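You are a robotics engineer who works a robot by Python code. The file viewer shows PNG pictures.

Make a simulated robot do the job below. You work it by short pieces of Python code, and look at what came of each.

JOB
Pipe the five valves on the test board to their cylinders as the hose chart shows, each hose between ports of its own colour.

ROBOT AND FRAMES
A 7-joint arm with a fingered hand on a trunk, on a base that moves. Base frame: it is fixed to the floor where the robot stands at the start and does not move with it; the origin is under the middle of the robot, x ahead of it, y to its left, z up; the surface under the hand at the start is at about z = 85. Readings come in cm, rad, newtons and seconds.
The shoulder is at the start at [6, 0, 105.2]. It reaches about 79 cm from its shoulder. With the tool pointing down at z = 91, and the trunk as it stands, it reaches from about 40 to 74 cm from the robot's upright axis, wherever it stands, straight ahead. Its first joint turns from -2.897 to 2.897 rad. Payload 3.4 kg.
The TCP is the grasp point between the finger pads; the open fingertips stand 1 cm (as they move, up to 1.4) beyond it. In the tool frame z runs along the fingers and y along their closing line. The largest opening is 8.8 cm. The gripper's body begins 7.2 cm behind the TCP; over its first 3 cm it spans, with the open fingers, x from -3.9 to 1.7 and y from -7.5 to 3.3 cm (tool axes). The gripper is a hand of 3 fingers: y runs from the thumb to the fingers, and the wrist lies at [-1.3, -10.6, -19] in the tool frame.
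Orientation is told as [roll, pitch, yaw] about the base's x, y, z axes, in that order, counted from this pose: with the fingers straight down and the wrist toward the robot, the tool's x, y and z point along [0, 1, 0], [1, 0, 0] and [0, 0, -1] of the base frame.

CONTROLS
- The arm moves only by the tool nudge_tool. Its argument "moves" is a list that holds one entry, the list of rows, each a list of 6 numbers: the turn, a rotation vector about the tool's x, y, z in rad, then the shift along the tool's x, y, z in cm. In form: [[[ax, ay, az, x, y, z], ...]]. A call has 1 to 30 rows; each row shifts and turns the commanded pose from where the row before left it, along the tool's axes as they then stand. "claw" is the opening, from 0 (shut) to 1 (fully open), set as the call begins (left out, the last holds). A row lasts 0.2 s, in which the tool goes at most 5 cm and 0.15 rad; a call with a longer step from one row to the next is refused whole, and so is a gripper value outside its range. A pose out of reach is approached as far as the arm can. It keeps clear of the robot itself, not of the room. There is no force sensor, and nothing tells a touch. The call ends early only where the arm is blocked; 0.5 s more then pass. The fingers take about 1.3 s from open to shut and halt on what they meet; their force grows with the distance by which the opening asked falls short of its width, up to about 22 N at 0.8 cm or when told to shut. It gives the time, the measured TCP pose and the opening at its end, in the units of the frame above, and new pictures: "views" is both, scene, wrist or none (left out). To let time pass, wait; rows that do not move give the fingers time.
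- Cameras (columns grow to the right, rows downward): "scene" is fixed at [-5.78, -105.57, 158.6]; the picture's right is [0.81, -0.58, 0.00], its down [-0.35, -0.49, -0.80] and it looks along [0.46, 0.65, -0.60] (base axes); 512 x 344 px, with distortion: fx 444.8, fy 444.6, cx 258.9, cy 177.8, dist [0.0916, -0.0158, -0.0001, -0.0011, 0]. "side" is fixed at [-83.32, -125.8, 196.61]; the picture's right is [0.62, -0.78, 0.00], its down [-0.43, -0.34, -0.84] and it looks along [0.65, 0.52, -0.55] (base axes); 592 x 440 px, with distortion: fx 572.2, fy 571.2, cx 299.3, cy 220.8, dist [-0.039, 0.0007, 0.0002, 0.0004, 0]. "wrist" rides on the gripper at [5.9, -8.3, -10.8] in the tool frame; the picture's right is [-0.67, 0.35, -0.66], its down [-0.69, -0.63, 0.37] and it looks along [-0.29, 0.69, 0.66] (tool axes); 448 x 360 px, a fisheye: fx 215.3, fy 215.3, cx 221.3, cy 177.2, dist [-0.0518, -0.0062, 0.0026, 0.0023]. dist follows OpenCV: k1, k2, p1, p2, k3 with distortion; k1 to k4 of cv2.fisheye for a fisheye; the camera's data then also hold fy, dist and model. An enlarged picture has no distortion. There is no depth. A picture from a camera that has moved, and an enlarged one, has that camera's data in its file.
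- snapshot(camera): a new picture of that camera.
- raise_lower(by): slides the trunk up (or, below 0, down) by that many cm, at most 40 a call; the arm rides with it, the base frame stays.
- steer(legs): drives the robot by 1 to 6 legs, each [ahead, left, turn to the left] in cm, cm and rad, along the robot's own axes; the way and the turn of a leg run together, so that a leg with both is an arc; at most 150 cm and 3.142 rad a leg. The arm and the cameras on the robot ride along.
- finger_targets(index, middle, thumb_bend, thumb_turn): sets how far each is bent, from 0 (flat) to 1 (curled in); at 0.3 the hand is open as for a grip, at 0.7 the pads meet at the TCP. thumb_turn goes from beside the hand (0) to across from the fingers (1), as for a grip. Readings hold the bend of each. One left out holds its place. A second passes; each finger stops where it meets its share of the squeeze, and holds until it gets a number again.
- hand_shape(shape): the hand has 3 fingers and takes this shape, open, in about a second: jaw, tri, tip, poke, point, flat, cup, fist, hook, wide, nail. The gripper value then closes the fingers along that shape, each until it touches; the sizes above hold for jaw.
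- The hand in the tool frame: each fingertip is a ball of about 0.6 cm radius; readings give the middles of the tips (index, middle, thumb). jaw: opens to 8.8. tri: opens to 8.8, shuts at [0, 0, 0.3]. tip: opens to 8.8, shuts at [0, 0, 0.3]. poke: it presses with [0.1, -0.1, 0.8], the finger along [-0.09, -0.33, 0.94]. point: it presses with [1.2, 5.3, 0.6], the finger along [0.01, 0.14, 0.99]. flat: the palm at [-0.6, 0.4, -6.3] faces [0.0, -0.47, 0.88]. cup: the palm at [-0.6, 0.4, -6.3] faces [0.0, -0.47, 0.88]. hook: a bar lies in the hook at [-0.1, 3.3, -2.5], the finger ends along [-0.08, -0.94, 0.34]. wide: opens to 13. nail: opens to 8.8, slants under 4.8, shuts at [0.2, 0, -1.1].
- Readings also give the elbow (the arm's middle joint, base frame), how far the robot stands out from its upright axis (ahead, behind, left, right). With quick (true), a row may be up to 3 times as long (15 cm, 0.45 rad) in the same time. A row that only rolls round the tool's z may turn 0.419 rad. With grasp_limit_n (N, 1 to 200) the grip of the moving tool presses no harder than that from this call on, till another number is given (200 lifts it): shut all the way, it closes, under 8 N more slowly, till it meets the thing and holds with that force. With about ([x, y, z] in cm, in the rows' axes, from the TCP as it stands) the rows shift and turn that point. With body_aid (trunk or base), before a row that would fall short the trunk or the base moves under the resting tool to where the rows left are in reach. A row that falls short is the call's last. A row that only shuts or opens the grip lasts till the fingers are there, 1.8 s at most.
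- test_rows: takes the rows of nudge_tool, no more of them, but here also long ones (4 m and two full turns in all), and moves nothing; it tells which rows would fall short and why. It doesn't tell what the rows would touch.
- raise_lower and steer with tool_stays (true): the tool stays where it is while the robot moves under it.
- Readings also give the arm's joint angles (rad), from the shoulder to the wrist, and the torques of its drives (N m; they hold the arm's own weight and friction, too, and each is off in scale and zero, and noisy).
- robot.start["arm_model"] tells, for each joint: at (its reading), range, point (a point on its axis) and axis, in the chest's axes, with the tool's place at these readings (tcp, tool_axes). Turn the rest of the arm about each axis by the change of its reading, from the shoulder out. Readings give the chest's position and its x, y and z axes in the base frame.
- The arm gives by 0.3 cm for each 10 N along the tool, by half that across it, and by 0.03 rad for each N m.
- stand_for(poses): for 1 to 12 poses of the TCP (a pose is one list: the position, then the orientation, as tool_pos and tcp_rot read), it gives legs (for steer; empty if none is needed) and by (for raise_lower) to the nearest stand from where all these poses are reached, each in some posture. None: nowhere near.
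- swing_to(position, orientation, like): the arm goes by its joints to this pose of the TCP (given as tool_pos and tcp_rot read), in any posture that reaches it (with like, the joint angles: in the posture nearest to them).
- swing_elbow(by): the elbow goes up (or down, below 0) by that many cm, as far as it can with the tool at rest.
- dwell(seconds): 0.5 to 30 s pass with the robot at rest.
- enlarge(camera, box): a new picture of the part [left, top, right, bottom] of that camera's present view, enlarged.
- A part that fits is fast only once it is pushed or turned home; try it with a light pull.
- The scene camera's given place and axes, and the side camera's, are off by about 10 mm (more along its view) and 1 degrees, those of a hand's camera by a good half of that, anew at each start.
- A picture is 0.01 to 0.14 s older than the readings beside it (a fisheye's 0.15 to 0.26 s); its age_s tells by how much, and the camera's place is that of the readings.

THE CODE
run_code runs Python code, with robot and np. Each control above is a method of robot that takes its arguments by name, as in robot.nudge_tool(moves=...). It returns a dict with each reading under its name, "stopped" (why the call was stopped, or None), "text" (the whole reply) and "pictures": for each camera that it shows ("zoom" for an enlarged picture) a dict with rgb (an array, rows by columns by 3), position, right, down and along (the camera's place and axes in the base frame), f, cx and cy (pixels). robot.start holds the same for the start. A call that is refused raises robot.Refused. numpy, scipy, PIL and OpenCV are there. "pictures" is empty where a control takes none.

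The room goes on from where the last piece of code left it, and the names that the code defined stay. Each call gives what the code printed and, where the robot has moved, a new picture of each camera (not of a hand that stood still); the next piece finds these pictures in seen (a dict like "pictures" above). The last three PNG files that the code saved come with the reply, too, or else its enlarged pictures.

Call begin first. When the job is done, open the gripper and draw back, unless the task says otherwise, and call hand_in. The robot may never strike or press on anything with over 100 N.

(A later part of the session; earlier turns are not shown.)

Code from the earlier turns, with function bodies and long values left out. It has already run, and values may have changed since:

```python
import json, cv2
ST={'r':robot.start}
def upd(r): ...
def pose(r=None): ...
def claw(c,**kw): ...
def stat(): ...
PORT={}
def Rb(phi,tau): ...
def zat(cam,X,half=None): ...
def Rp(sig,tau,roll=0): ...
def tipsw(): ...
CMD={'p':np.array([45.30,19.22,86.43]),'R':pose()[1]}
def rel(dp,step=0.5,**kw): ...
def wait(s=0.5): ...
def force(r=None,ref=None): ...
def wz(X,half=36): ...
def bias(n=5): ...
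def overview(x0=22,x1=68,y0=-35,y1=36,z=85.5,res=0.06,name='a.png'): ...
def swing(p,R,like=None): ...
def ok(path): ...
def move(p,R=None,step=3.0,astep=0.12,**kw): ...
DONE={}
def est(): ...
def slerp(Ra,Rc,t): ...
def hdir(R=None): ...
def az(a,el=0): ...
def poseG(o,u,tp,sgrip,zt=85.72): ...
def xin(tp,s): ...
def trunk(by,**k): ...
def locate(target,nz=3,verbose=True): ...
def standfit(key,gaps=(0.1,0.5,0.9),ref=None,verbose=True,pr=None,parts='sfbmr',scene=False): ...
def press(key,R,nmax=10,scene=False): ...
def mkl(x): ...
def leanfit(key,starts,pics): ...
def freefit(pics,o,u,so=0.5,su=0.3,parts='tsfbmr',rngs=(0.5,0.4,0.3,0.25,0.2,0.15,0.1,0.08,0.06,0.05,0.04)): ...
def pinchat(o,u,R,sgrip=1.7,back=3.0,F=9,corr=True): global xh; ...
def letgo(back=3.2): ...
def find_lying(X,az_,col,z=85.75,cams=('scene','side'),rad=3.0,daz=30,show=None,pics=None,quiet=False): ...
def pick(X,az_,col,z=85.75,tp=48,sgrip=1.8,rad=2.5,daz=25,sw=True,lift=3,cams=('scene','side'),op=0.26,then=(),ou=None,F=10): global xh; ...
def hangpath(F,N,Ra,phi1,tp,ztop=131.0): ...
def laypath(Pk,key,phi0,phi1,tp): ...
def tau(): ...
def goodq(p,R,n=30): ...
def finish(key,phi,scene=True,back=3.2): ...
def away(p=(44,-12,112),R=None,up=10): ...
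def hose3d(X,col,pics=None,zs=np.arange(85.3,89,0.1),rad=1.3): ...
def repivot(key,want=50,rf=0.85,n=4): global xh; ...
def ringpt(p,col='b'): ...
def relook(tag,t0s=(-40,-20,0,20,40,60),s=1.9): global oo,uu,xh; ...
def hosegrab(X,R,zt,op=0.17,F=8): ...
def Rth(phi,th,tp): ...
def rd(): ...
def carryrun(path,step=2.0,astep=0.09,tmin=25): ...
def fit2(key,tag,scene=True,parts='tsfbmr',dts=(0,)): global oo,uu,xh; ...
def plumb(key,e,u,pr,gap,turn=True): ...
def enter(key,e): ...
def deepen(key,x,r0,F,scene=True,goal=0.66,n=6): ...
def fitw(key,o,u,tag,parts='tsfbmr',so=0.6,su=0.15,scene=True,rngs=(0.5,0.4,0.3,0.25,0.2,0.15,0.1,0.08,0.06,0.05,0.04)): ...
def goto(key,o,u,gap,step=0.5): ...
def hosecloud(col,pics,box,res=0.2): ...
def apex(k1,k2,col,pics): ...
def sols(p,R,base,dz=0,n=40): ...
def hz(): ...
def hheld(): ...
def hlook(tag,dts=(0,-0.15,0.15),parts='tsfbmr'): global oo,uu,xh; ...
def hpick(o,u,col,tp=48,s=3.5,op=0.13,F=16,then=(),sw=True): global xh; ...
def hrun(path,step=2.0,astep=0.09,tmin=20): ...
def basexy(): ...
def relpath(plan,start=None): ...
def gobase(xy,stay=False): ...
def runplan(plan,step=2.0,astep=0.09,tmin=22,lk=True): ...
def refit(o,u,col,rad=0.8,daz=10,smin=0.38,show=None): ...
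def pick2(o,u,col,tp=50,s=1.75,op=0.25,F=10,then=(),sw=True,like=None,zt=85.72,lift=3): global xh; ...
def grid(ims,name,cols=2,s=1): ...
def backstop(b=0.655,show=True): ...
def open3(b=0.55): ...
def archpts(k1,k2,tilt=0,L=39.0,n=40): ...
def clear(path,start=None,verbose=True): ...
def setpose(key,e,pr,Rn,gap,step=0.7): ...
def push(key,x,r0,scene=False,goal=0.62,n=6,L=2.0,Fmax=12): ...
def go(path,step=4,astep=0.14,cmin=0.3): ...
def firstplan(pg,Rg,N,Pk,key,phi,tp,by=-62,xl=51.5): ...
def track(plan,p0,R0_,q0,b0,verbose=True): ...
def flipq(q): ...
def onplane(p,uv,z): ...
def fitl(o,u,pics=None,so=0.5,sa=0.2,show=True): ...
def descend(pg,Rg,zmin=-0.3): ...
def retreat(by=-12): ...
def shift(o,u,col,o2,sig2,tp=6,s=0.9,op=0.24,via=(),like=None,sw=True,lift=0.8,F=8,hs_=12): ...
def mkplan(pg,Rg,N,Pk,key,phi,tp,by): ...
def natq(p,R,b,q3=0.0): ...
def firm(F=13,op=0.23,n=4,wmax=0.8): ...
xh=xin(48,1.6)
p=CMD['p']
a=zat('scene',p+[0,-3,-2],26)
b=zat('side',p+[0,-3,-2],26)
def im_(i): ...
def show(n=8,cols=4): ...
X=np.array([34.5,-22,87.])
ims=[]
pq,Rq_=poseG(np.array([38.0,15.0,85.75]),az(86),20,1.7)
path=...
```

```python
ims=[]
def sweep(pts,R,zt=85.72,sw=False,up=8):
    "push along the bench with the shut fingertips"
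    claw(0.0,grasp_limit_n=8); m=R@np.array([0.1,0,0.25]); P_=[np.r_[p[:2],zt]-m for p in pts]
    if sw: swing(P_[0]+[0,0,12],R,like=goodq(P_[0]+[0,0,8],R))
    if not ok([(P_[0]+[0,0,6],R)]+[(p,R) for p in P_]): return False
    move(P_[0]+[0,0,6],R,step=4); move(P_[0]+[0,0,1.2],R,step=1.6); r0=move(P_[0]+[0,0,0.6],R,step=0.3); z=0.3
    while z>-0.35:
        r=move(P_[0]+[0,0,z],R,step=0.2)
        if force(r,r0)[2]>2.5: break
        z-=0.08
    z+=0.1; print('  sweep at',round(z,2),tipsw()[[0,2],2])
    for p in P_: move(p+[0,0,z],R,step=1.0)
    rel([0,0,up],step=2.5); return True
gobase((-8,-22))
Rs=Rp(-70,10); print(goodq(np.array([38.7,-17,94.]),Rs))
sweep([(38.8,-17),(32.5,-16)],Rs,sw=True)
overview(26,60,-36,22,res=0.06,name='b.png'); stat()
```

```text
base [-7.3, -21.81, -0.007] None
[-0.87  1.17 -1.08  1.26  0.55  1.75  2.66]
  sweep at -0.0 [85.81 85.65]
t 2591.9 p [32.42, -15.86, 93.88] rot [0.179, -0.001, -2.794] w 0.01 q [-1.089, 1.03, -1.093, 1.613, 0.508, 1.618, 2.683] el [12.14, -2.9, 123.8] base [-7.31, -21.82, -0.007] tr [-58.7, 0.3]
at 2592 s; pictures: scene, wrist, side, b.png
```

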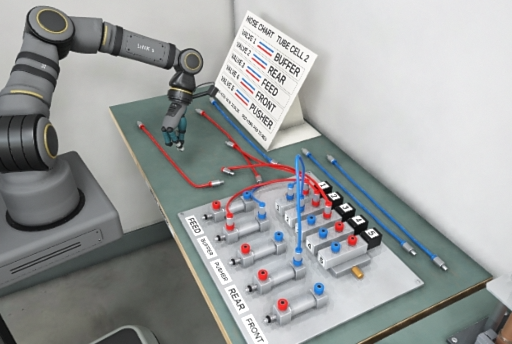

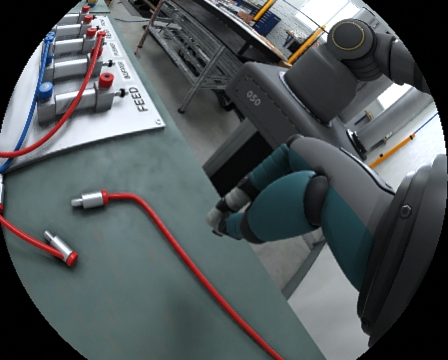

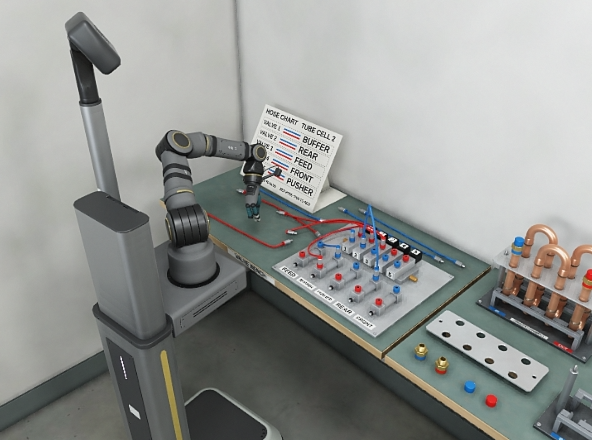

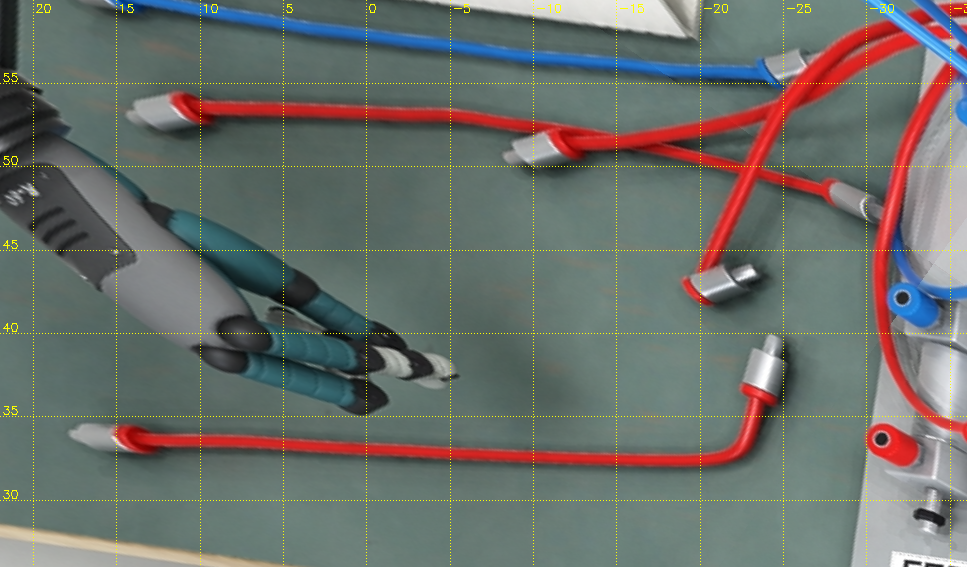

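```python
ims=[]
X=np.array([37.9,-24,85.75])
o,u=find_lying(X,-12,'r',rad=1.2,daz=20,pics=[zat('scene',X),wz(X)],show=ims)
tp=50; pg,Rg=poseG(o,u,tp,1.45,85.70); K=PORT['vr4']; Rf=Rb(44,40); R2_=Rp(-75,45)
def lowplan(pg,K,Rf,by):
    return [(pg+[0,0,3],None),(np.array([40,-22,91.]),R2_),(None,(-3,-34)),(np.array([44,-21,95.]),slerp(R2_,Rf,0.45)),(None,(-4,-42)),(np.array([50,-24,98.5]),slerp(R2_,Rf,0.75)),
      (None,(-5,-52)),(np.array([55,-40,99.7]),slerp(R2_,Rf,0.8)),(None,(-7,by)),(np.array([54.5,K[1]-4,99]),slerp(R2_,Rf,0.8)),(K+[3,-2,6.8],Rf),(K+[0.3,-0.2,5.5],Rf)]
plan=lowplan(pg,K,Rf,-66); plan[0]=(plan[0][0],Rg)
for b0 in [(-5,-22),(-8,-30)]:
    for q_ in natq(pg,Rg,b0,0.5):
        if q_[5]>0 and q_[6]<0: print(b0,q_.round(2)); track(plan,pg,Rg,q_,b0)
clear(plan,start=(pg,Rg)); show()
```

```text
plug [ 38.21 -24.48  85.75] az -17.0 scores 5.7 0.27
(-5, -22) [ 0.05  0.89  0.5   2.26 -1.76  1.39 -2.18]
0 e 0.000 [ 0.09  0.77  0.55  2.32 -1.7   1.38 -2.24]
1 e 0.000 [ 0.03  1.11  0.59  1.34 -0.94  1.85 -2.35]
2 e 0.006 [-0.26  1.24  0.62  1.06 -0.81  1.99 -2.23]
3 e 0.000 [ 0.25  0.97  0.9   1.32 -0.47  1.5  -2.29]
4 e 0.000 [-0.01  1.1   0.88  1.03 -0.48  1.59 -2.19]
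5 e 0.000 [ 0.41  1.09  1.08  1.19 -0.27  1.25 -2.38]
6 e 0.000 [ 0.07  1.19  1.04  0.89 -0.3   1.27 -2.26]
7 e 0.000 [ 0.35  1.25  1.07  0.75 -0.27  1.48 -2.53]
8 e 0.058 [-0.06  1.34  1.02  0.42 -0.28  1.45 -2.39]
9 e 0.045 [ 0.25  1.4   0.98  0.24 -0.27  1.79 -2.72]
10 e 4.425 [ 2.84  2.04 -1.42  0.05 -1.89 -1.33  2.98]
11 e 3.425 [ 2.84  1.76 -1.47  0.05 -1.85 -1.99  2.98]
(-8, -30) [-0.18  0.96  0.5   1.99 -1.56  1.43 -2.3 ]
0 e 0.000 [-0.15  0.86  0.54  2.04 -1.52  1.44 -2.35]
1 e 0.020 [-0.28  1.31  0.46  0.83 -0.83  1.99 -2.47]
2 e 0.005 [-0.33  1.21  0.49  1.06 -0.72  1.95 -2.28]
3 e 0.000 [ 0.17  0.9   0.75  1.32 -0.35  1.47 -2.36]
4 e 0.000 [-0.07  1.05  0.74  1.03 -0.36  1.56 -2.25]
5 e 0.000 [ 0.35  1.01  0.93  1.19 -0.11  1.24 -2.46]
6 e 0.000 [ 0.03  1.13  0.89  0.89 -0.15  1.26 -2.32]
7 e 0.000 [ 0.31  1.19  0.91  0.75 -0.11  1.47 -2.58]
8 e 0.058 [-0.08  1.32  0.86  0.42 -0.13  1.45 -2.42]
9 e 0.046 [ 0.24  1.39  0.83  0.24 -0.13  1.79 -2.74]
10 e 3.991 [ 2.84 -1.45  2.35  0.05  1.77  1.4   2.98]
11 e 1.300 [ 2.84 -1.45  2.36  0.05  1.73  1.4   2.98]
clear [(0, 24.3, 'idx', 'B2'), (1, 24.5, 'idx', 'B2'), (3, 20.6, 'cam', 'B2'), (5, 12.5, 'cam', 'B2'), (7, 7.0, 'cam', 'B2'), (9, 3.1, 'knk', 'B2'), (10, 8.1, 'knk', 'B2'), (11, 5.7, 'knk', 'B2')]
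at 2592 s; pictures: a.png
```

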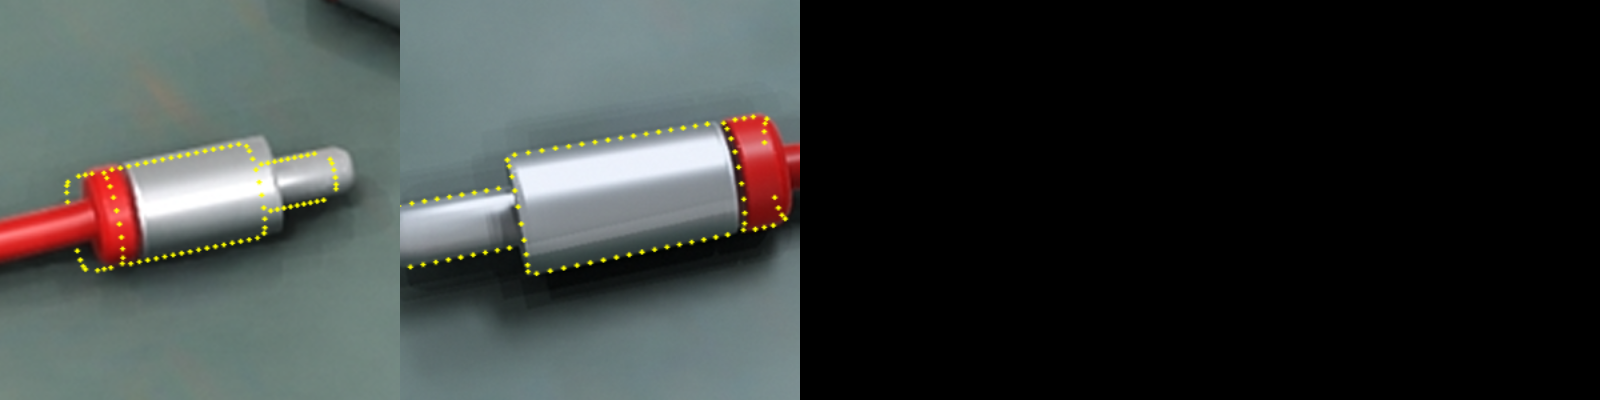

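```python
ims=[]
def pick3(o,u,col,tp=50,s=1.45,op=0.24,F=13,like=None,sw=True,lift=2.0,wmax=0.8,hs_=10):
    global xh
    xh=None; pg,Rg=poseG(o,u,tp,s,85.70); claw(op)
    if sw: swing(pg+[0,0,hs_],Rg,like=like)
    move(pg+[0,0,9],Rg); wait(); o,u,sc=refit(o,u,col,rad=1.0,daz=14,show=ims)
    if sc<0.38: o,u,sc=fitl(o,u)
    if sc<0.36: print('no clear view'); return False
    pg,Rg=poseG(o,u,tp,s,85.70)
    if not ok([(pg+[0,0,5],Rg),(pg,Rg),(pg+[0,0,3],Rg)]): return False
    descend(pg,Rg); firm(F,op=min(op,0.23),wmax=wmax); xh=xin(tp,s+0.25)
    rel([0,0,1.2],step=0.6); rel([0,0,lift-1.2],step=1.2); wait(); return hlook('lift',dts=(0,))>0.33
def stop3():
    backstop(show=False); r=upd(robot.finger_targets(middle=0.70)); print('  ',r['bend'],np.array(r['fingertips']).round(2).tolist()); return hlook('stop',dts=(0,))
move([36,-20,108],step=4); gobase((-5,-22))
q_=[a for a in natq(pg+[0,0,10],Rg,basexy(),0.5) if a[5]>0 and a[6]<0][0]
okp=pick3(o,u,'r',tp=50,like=q_)
if okp:
    stop3(); p0=CMD['p'].copy()
    plan=[(np.array([39.5,-23,90.]),Rp(-70,42)),(None,(-3,-33)),(np.array([44,-22,94.5]),slerp(R2_,Rf,0.5)),(None,(-4,-42)),(np.array([50,-22,98.5]),Rf)]
    if ok(relpath(plan)): print(runplan(plan))
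stat(); show()
```

```text
base [-5.02, -22.15, -0.011] None
  refit [ 38.29 -24.52] az -16.9 sc 0.61
  touch [(-0.18, 0.3), (-0.26, 3.0)] tips [85.82 86.  ]
  close 0 w 0.57 [[0.04, 1.0, 0.35], [0.18, -1.08, 0.17]]
lift h,s [-0.2   1.75] tau,psi [51.  2.] sc 0.54 w 0.18 axis [ 0.95 -0.32 -0.01]
  backstop [0.64, 0.64, 0.67, 1.0] [[0.09, 0.89, 0.55], [-0.91, 1.15, 0.24], [0.02, -1.29, 0.26]]
   [0.64, 0.67, 0.67, 1.0] [[0.09, 0.89, 0.55], [-0.94, 0.76, 0.43], [0.06, -1.31, 0.27]]
stop h,s [-0.26  1.79] tau,psi [50.  2.] sc 0.54 w 0.64 axis [ 0.94 -0.33  0.01]
w0 h,s [-0.11  1.77] tau,psi [55.  2.] sc 0.54 w 0.64 axis [ 0.31 -0.93 -0.22]
base [-3.07, -32.65, -0.007] None
w1 h,s [-0.09  1.77] tau,psi [56.  2.] sc 0.53 w 0.64 axis [ 0.3  -0.92 -0.24]
w2 h,s [-0.14  1.78] tau,psi [52.  2.] sc 0.44 w 0.64 axis [ 0.   -0.61 -0.8 ]
base [-4.07, -42.59, -0.005] None
w3 h,s [-0.18  1.8 ] tau,psi [51.  1.] sc 0.50 w 0.64 axis [ 0.01 -0.62 -0.79]
w4 h,s [-0.18  1.81] tau,psi [51. -0.] sc 0.49 w 0.66 axis [ 0.14  0.13 -0.98]
True
t 2635.8 p [50.0, -22.01, 98.68] rot [-0.873, 0.002, 2.343] w 0.66 q [0.682, 1.131, 1.155, 1.548, 0.075, 0.801, -2.672] el [22.54, -55.28, 121.52] base [-4.07, -42.58, -0.005] tr [-58.8, 0.2]
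at 2636 s; pictures: scene, wrist, side, a.png
```

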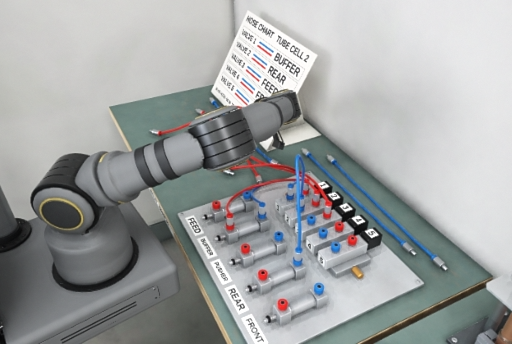

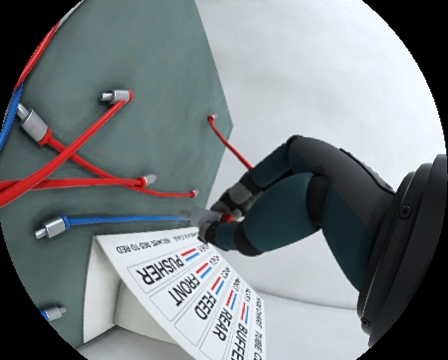

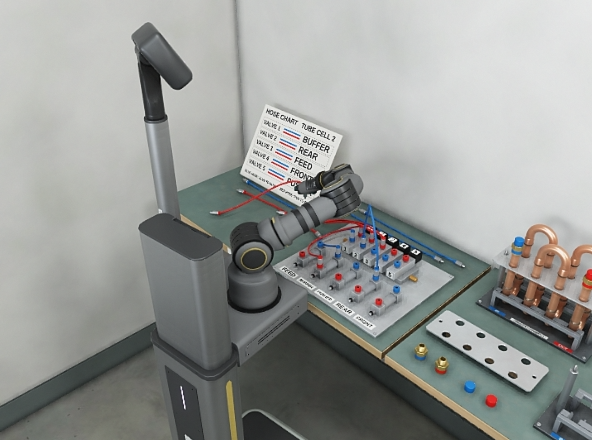

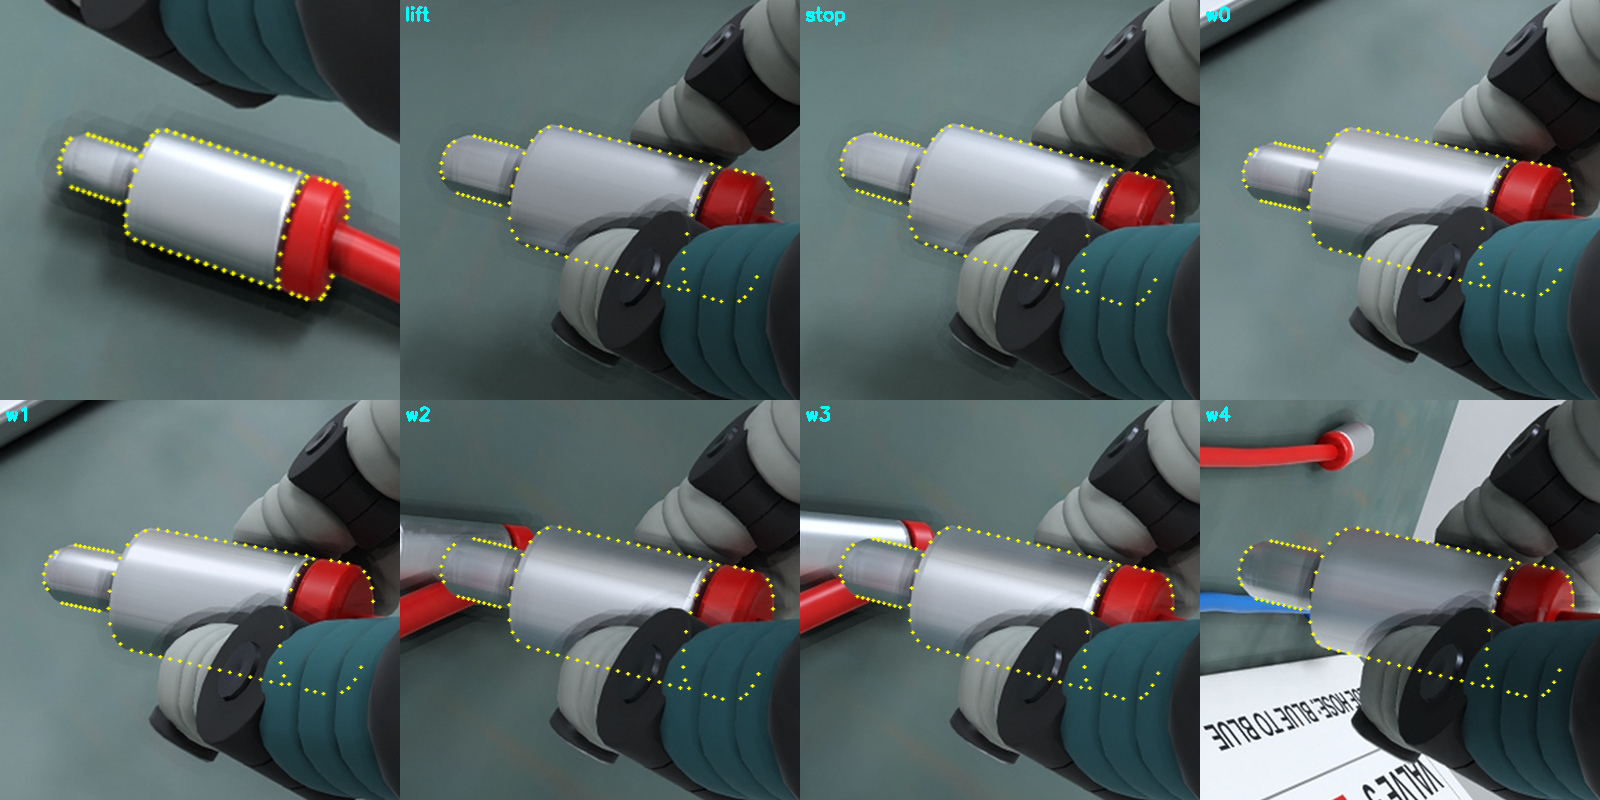

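```python
ims=[]
Rf=Rb(44,49); K=PORT['vr4']
plan=[(np.array([52.5,-30,99.3]),Rf),(None,(-5,-53)),(np.array([54.5,-38,100]),Rf),(np.array([54.5,-46,100]),Rf),(None,(-8.5,-65)),(np.array([54,-53,99.6]),Rf),(K+[4,-1.5,7.3],Rf),(K+[0.3,-0.2,5.3],Rf)]
track(plan,*pose(),ST['r']['joint angles'],basexy()); clear(plan)
if ok(relpath(plan)):
    good=runplan(plan,step=1.3); print(good)
    if good: wait(); e,u,pr=fit2('vr4','over',scene=False)
stat(); show()
```

```text
0 e 0.000 [ 0.66  1.1   1.06  1.29  0.03  1.12 -2.58]
1 e 0.000 [ 0.4   1.13  1.04  1.19  0.03  1.   -2.45]
2 e 0.000 [ 0.5   1.17  1.03  1.06  0.02  1.19 -2.53]
3 e 0.000 [ 0.62  1.19  1.02  0.99  0.01  1.34 -2.62]
4 e 0.000 [ 0.23  1.3   0.99  0.65 -0.02  1.31 -2.48]
5 e 0.000 [ 0.39  1.28  0.99  0.72 -0.01  1.37 -2.56]
6 e 0.000 [ 0.57  1.26  0.99  0.81 -0.01  1.44 -2.65]
7 e 0.000 [ 0.73  1.17  1.02  1.19  0.01  1.24 -2.68]
clear [(0, 5.2, 'cam', 'B2'), (2, 3.9, 'cam', 'B2'), (3, 3.9, 'body', 'B2'), (5, 2.6, 'knk', 'B2'), (6, 3.5, 'idx', 'B2'), (7, 6.1, 'body', 'B2')]
w0 h,s [-0.11  1.79] tau,psi [52.  0.] sc 0.47 w 0.66 axis [ 0.03  0.04 -1.  ]
base [-5.18, -52.57, -0.011] None
w1 h,s [-0.09  1.78] tau,psi [52.  0.] sc 0.49 w 0.66 axis [ 0.03  0.04 -1.  ]
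w2 h,s [-0.13  1.79] tau,psi [51. -0.] sc 0.49 w 0.66 axis [ 0.03  0.02 -1.  ]
w3 h,s [-0.12  1.78] tau,psi [50. -0.] sc 0.45 w 0.66 axis [ 0.02  0.01 -1.  ]
base [-8.18, -65.27, -0.011] None
w4 h,s [-0.11  1.78] tau,psi [50. -1.] sc 0.45 w 0.66 axis [ 0.02  0.01 -1.  ]
w5 h,s [-0.11  1.77] tau,psi [49. -1.] sc 0.43 w 0.66 axis [ 0.01  0.   -1.  ]
w6 h,s [-0.14  1.78] tau,psi [46. -1.] sc 0.55 w 0.66 axis [-0.02 -0.04 -1.  ]
w7 h,s [-0.12  1.79] tau,psi [46. -0.] sc 0.47 w 0.66 axis [-0.03 -0.03 -1.  ]
True
  over h,s [-0.12  1.79] tau 46 sc 0.55 0.00 wrist tip [ 0.57 -0.66  2.36] both [ 0.57 -0.66  2.36] axis [-0.03 -0.04 -1.  ] n 5
t 2655.3 p [48.61, -59.31, 97.16] rot [-0.719, 0.0, 2.343] w 0.66 q [0.726, 1.166, 1.009, 1.196, 0.023, 1.237, -2.688] el [17.69, -79.46, 120.15] base [-8.18, -65.25, -0.011] tr [-58.8, 0.2]
at 2655 s; pictures: scene, wrist, side, a.png
```

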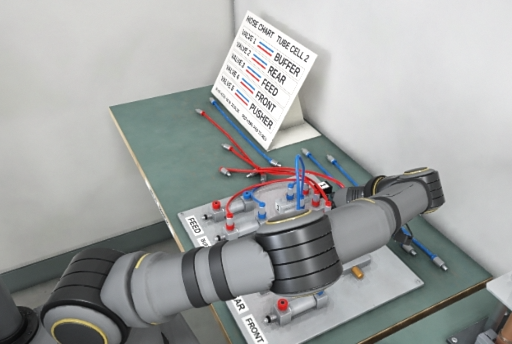

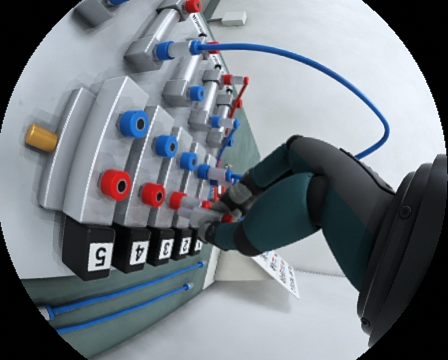

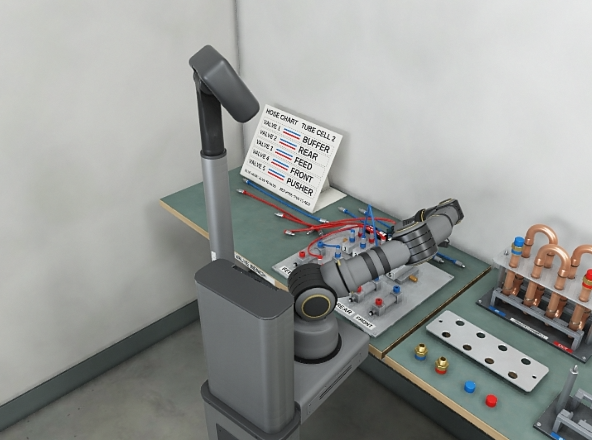

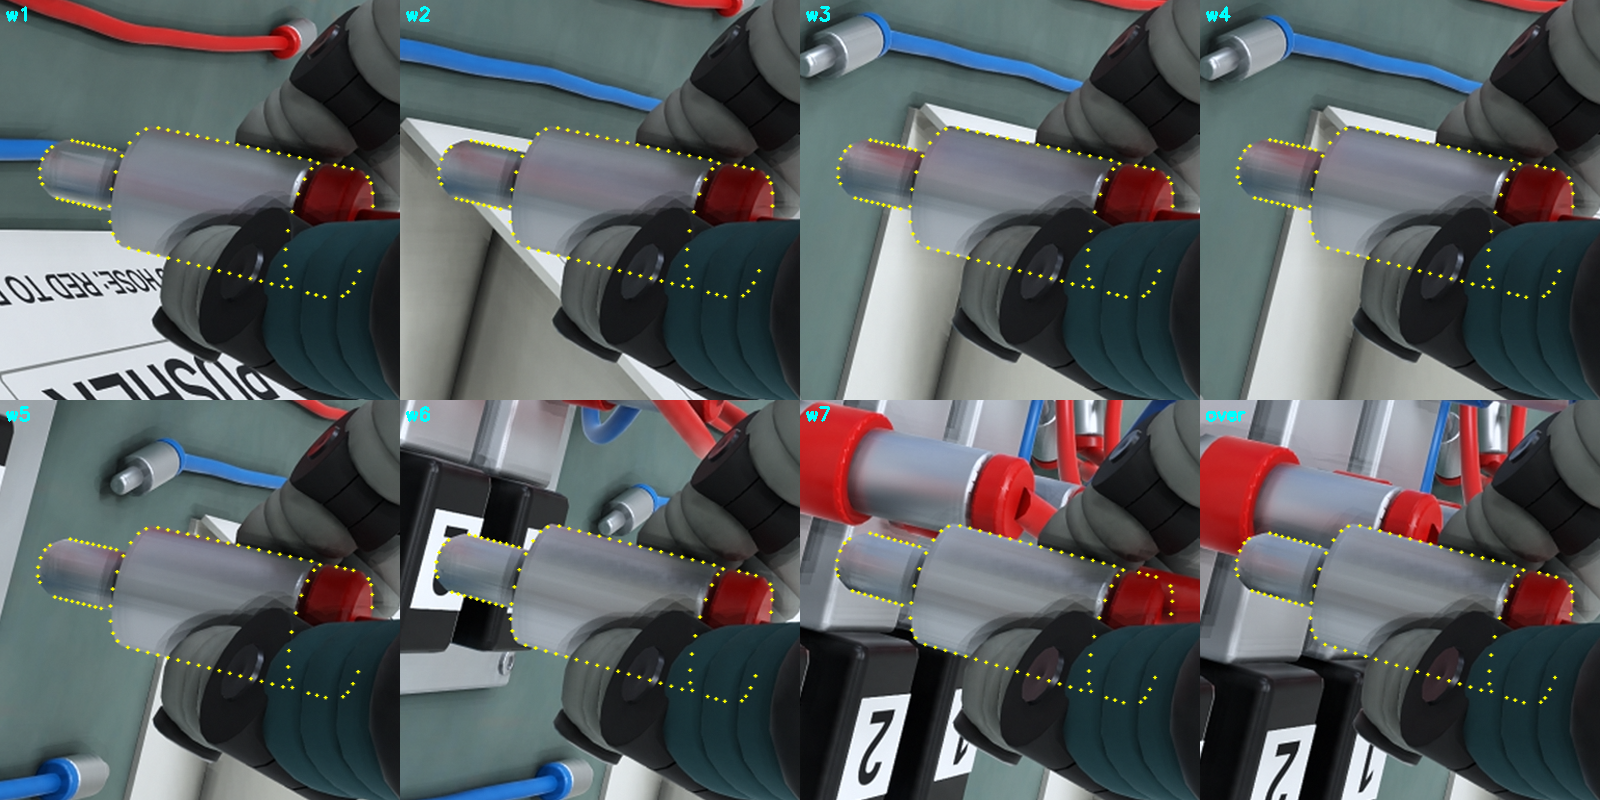

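```python
ims=[]
def seat1(key,e,pr,phi):
    t=float(np.clip(tau(),31,52)); setpose(key,e,pr,Rb(phi,t),0.8); e,u,pr=fit2(key,'b',scene=False)
    if np.linalg.norm(e[:2])>0.25 or abs(tau()-t)>4:
        t=float(np.clip(tau(),31,52)); setpose(key,e,pr,Rb(phi,t),0.7); e,u,pr=fit2(key,'c',scene=False)
    if np.linalg.norm(e[:2])>0.3 or tau()<26: print('not lined up'); return None
    r0,F,z=enter(key,e); x,im=standfit(key,[1.2+z+0.05],scene=False); ims.append(im)
    if x[0]<1.05 and standfit.s>0.3 and np.abs(x[3:]).max()<0.15: x,F=push(key,x,r0)
    return x
x=seat1('vr4',e,pr,44); print(x); show()
```

```text
b h,s [-0.14  1.8 ] tau 47 sc 0.50 0.00 wrist tip [-0.04  0.07  0.84] both [-0.04  0.07  0.84] axis [ 0.02  0.01 -1.  ] n 5
  enter [(-0.05, 1.2), (-0.2, 3.9)]
  vr4 gap 1.24 lean(deg) x -1.5 y -0.9 off [0.03 0.01] score 0.49 n 4
[ 1.24 -0.03 -0.02  0.03  0.01]
at 2660 s; pictures: scene, wrist, side, a.png
```

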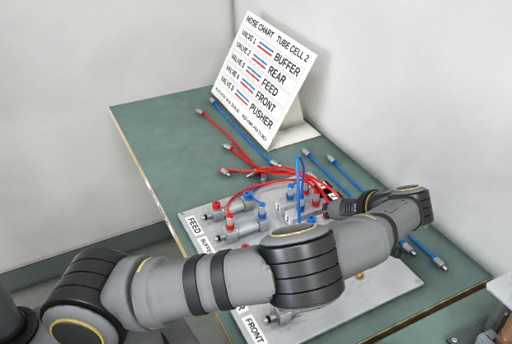

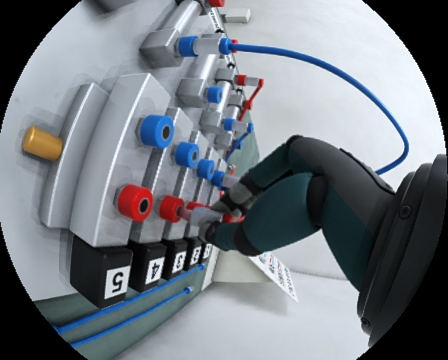

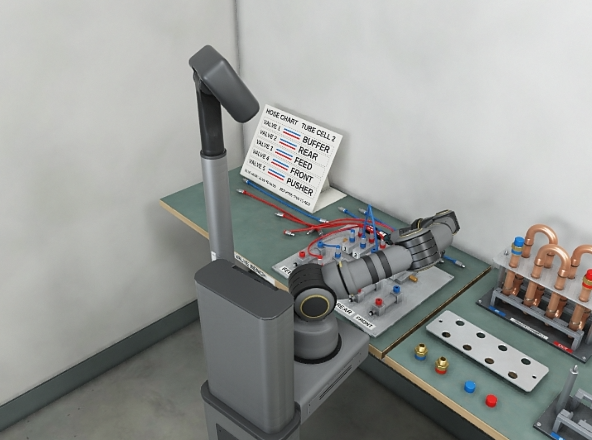

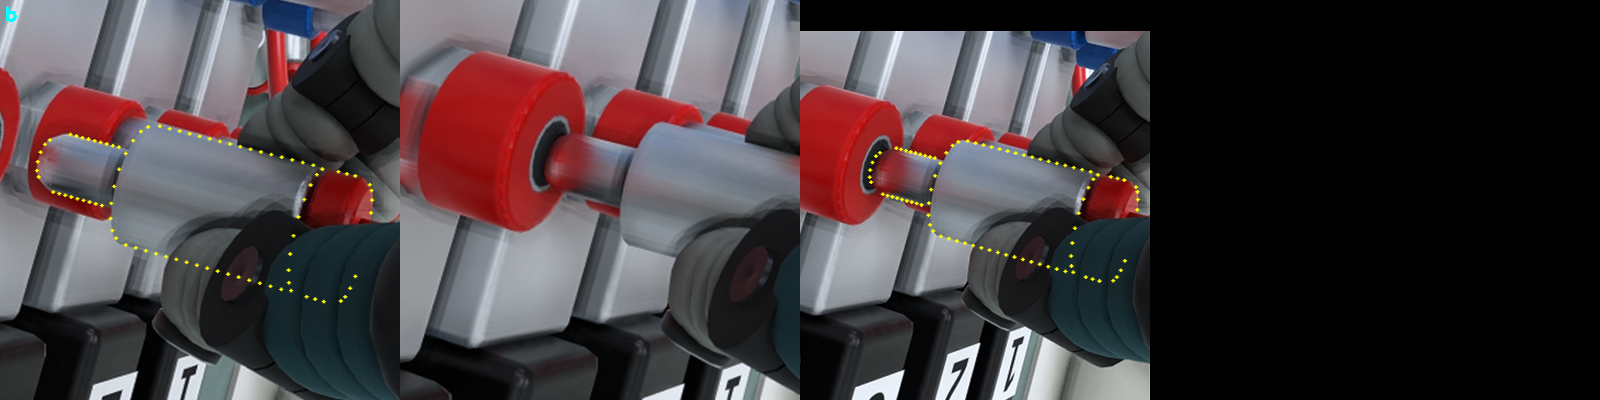

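```python
ims=[]
e,u,pr=fit2('vr4','on',scene=False)
rel([0,0,0.4],step=0.2); wait()
e,u,pr=fit2('vr4','up',scene=False)
e2=e+[0,0.12,0]
r0,F,z=enter('vr4',e2); print(F); x,im=standfit('vr4',[1.2+z+0.05],scene=False); ims.append(im); e,u,pr=fit2('vr4','in',scene=False)
show()
```

```text
on h,s [-0.16  1.79] tau 44 sc 0.42 0.00 wrist tip [ 0.02 -0.09 -0.04] both [ 0.02 -0.09 -0.04] axis [ 0.01 -0.06 -1.  ] n 4
  up h,s [-0.12  1.79] tau 47 sc 0.51 0.00 wrist tip [0.09 0.06 0.2 ] both [0.09 0.06 0.2 ] axis [ 0.02  0.02 -1.  ] n 5
  enter [(-0.05, -0.4), (-0.2, 0.6), (-0.35, 2.6), (-0.5, 3.1)]
[0.58 1.22 3.07]
  vr4 gap 0.90 lean(deg) x -1.8 y -1.5 off [-0.03 -0.02] score 0.45 n 5
  in h,s [-0.14  1.73] tau 48 sc 0.44 0.00 wrist tip [-0.01 -0.13 -0.26] both [-0.01 -0.13 -0.26] axis [ 0.04  0.02 -1.  ] n 4
at 2665 s; pictures: scene, wrist, side, a.png
```

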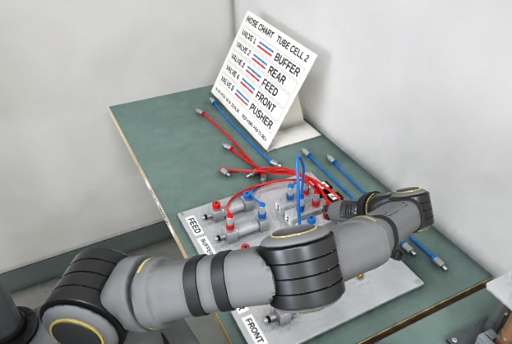

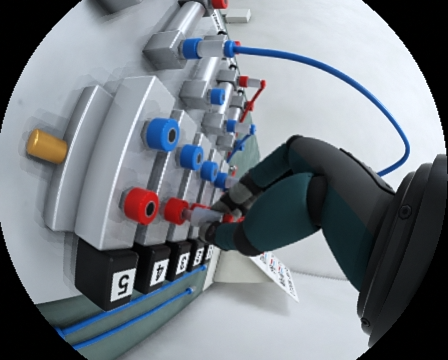

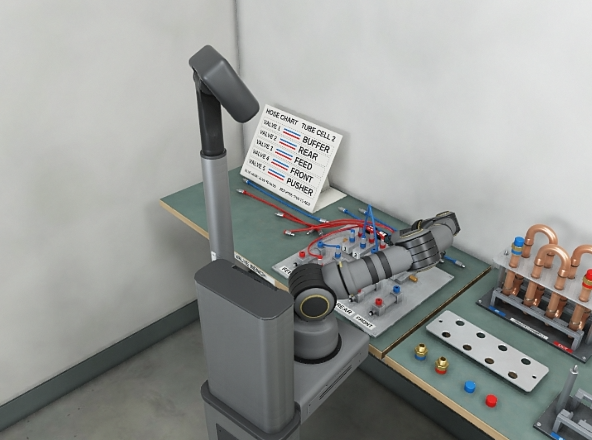

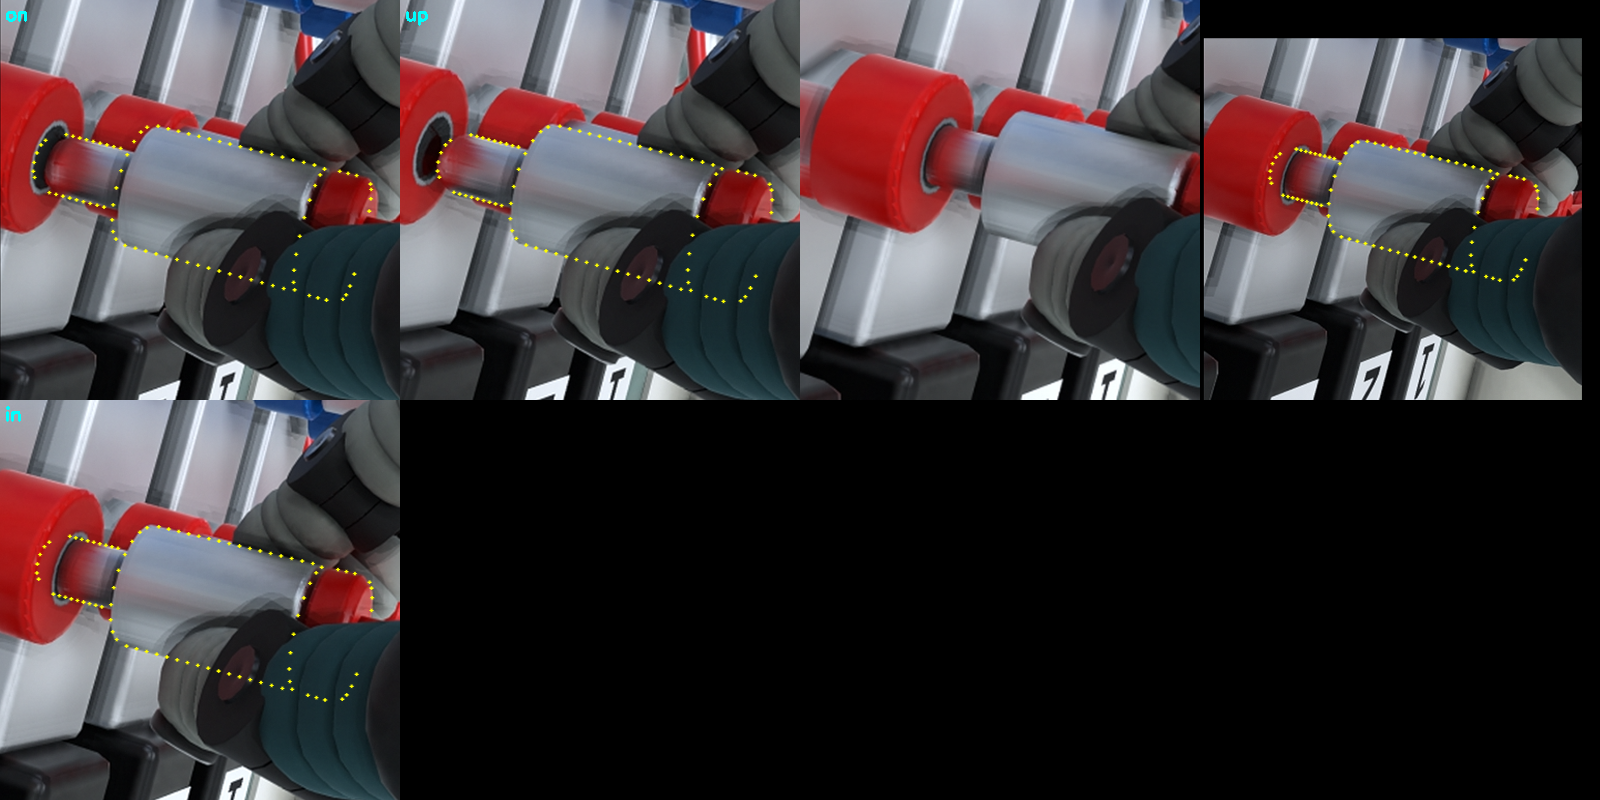

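```python
ims=[]
x,F=push('vr4',x,r0,goal=0.52,Fmax=13); print(x,F); show()
```

```text
vr4 gap 0.80 lean(deg) x -1.0 y 2.4 off [-0.02  0.01] score 0.44 n 5
   F [ 0.2 -0.   5.6] 0.61 [ 0.89 -1.28]
  vr4 gap 0.62 lean(deg) x -0.4 y 2.2 off [-0.01  0.  ] score 0.42 n 5
   F [0.4 0.8 5.7] 0.61 [ 0.89 -1.28]
  vr4 gap 0.54 lean(deg) x -0.1 y 1.8 off [-0.02  0.02] score 0.43 n 5
   F [0.2 1.2 6.9] 0.61 [ 0.89 -1.28]
  vr4 gap 0.53 lean(deg) x -0.5 y -0.0 off [-0.03 -0.  ] score 0.45 n 5
   F [0.2 1.2 9.8] 0.61 [ 0.89 -1.28]
  vr4 gap 0.54 lean(deg) x -0.9 y -1.4 off [-0.03 -0.01] score 0.47 n 4
   F [ 0.4  1.3 10.3] 0.61 [ 0.89 -1.3 ]
  vr4 gap 0.42 lean(deg) x -0.2 y 2.2 off [-0.01  0.02] score 0.47 n 5
   F [1.  1.6 7.1] 0.59 [ 0.78 -1.3 ]
[ 0.42 -0.    0.04 -0.01  0.02] [1.   1.59 7.12]
at 2672 s; pictures: scene, wrist, side, a.png
```

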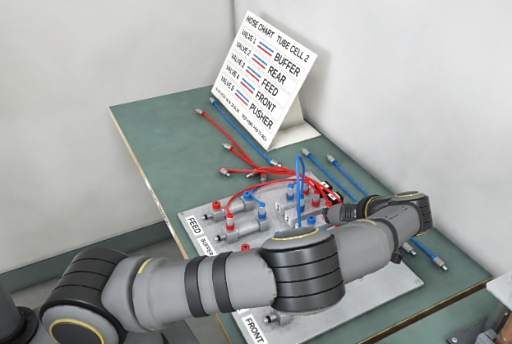

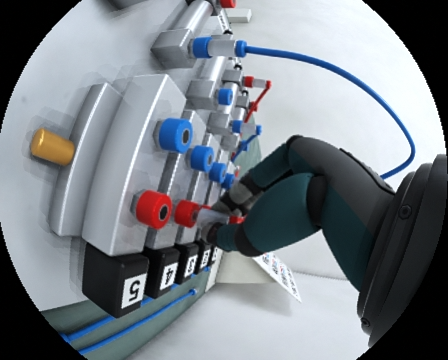

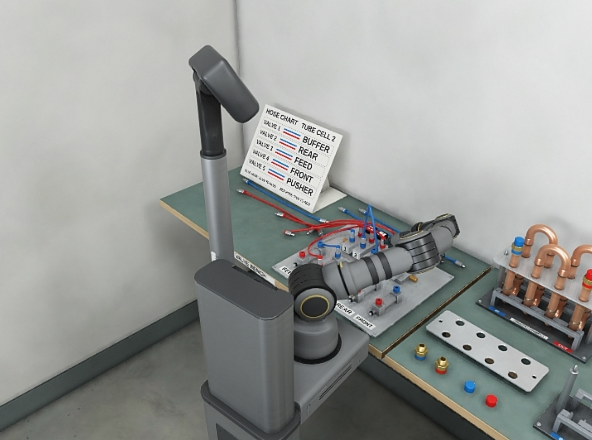

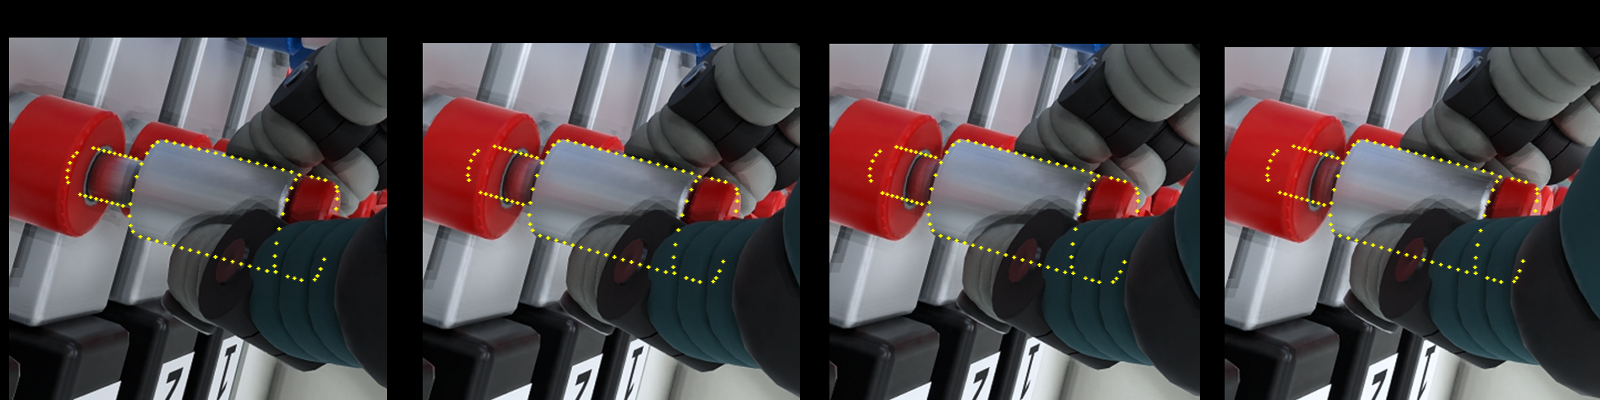

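```python
ims=[]
def release(three=False,back=3.4):
    rel([0,0,0.15])
    if three: open3(0.57)
    else: claw(0.23)
    h=hdir(); move(CMD['p']-back*h+[0,0,0.3],step=0.8); move(CMD['p']-0.6*h+[0,0,3.0],step=1.2)
    if three: claw(0.23); wait(1.0); print(ST['r']['bend'],ST['r']['fingertips'])
    wait()
release(True); x,im=standfit('vr4',[0.45],scene=False); ims.append(im)
if x[0]<0.75: print(press('vr4',Rb(44,50)))
print(DONE); stat(); show()
```

```text
[0.6, 0.93, 0.6, 1.0] [[0.17, 1.58, 0.42], [-0.66, -0.31, -3.9], [-0.04, -1.54, 0.25]]
  vr4 gap 0.51 lean(deg) x -0.5 y -2.0 off [-0.07 -0.03] score 0.51 n 5
  vr4 gap 0.50 lean(deg) x -0.9 y -0.5 off [-0.03 -0.06] score 0.65 n 4
  press 0 over 0.56 F [ 2.  1. 16.] gap 0.41 lean 4.7 -1.3 [0.02, 0.93, 0.33]
  press 1 over 0.45 F [ 0.  0. 13.] gap 0.06 lean 4.4 -1.5 [0.08, 0.69, 0.45]
  press 2 over 0.66 F [ 0.  1. 16.] gap 0.01 lean 3.2 -1.5 [0.11, 0.78, 0.33]
  vr4 gap 0.04 lean(deg) x 2.5 y -0.1 off [ 0.01 -0.06] score 0.66 n 6
[ 0.04  0.04 -0.    0.01 -0.06]
{'vb1': 1, 'cb2': 1, 'vr1': 1, 'cr2': 1, 'vb2': 1, 'cb4': 1, 'vr2': 1, 'vr3': 1, 'vr4': 1}
t 2696.3 p [48.56, -59.38, 96.96] rot [-0.698, -0.001, 2.342] w 0.53 q [0.716, 1.166, 1.002, 1.182, 0.014, 1.246, -2.67] el [17.92, -79.28, 120.17] base [-8.18, -65.25, -0.011] tr [-58.8, 0.2]
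at 2696 s; pictures: scene, wrist, side, a.png
```

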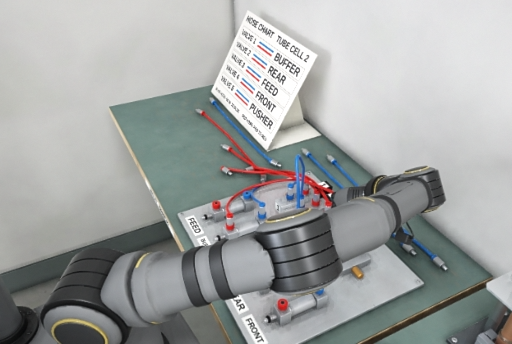

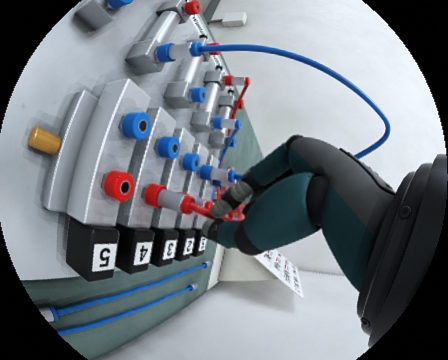

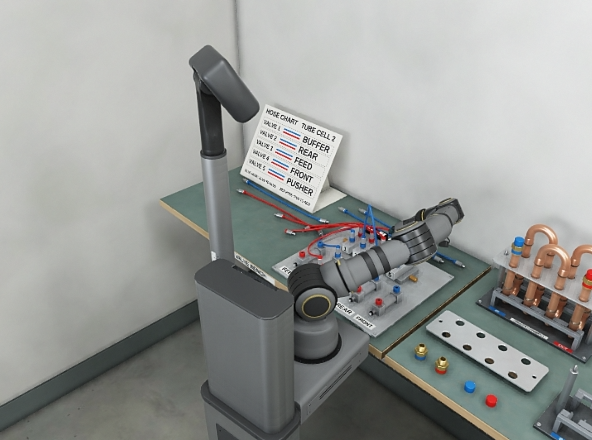

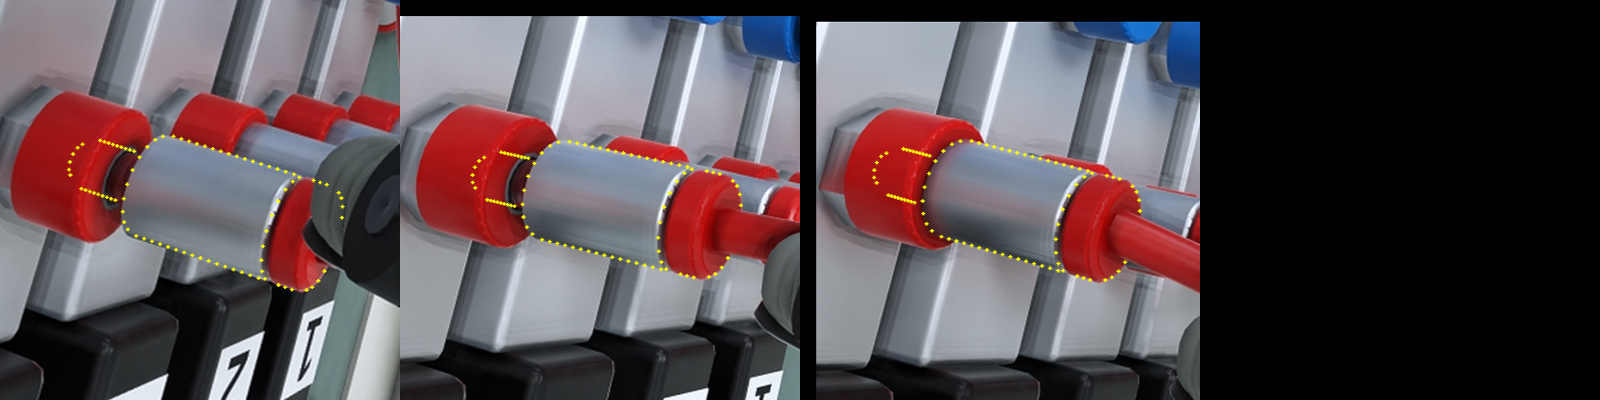

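```python
ims=[]
def repress(key,R,Fm=22):
    "press once more on a seated plug"
    pr=locate(key,verbose=False); d=pr[0]-est()[0]; T=np.array(ST['r']['fingertips'])[[0,2]].mean(0)
    top=PORT[key]+[0,0,2.7]-d-0.12*hdir(R); pc=top+[0,0,0.45]-R@T
    move(pc+[0,0,1.2],R,step=1); pc=pc-bias(2); r0=move(pc+[0,0,0.6],R,step=0.3); z=0.3
    while z>-1.1:
        r=move(pc+[0,0,z],R,step=0.15); F=force(r,r0); z-=0.15
        if F[2]>Fm: break
    print('  repress',round(z+0.15,2),F.round(1),r['fingertips'][0]); x,im=standfit(key,[0.0],scene=False); ims.append(im)
    move(pc+[0,0,2.0],R,step=1); wait(); x,im=standfit(key,[0.0],scene=False); ims.append(im); return x
repress('vr4',Rb(44,50)); show()
```

```text
repress -1.05 [-0.7 -4.  15.4] [0.13, 0.8, 0.27]
  vr4 gap 0.02 lean(deg) x 1.0 y -2.4 off [-0.01 -0.05] score 0.61 n 5
  vr4 gap 0.04 lean(deg) x 1.2 y 1.2 off [-0.02 -0.06] score 0.68 n 4
at 2707 s; pictures: scene, wrist, side, a.png
```

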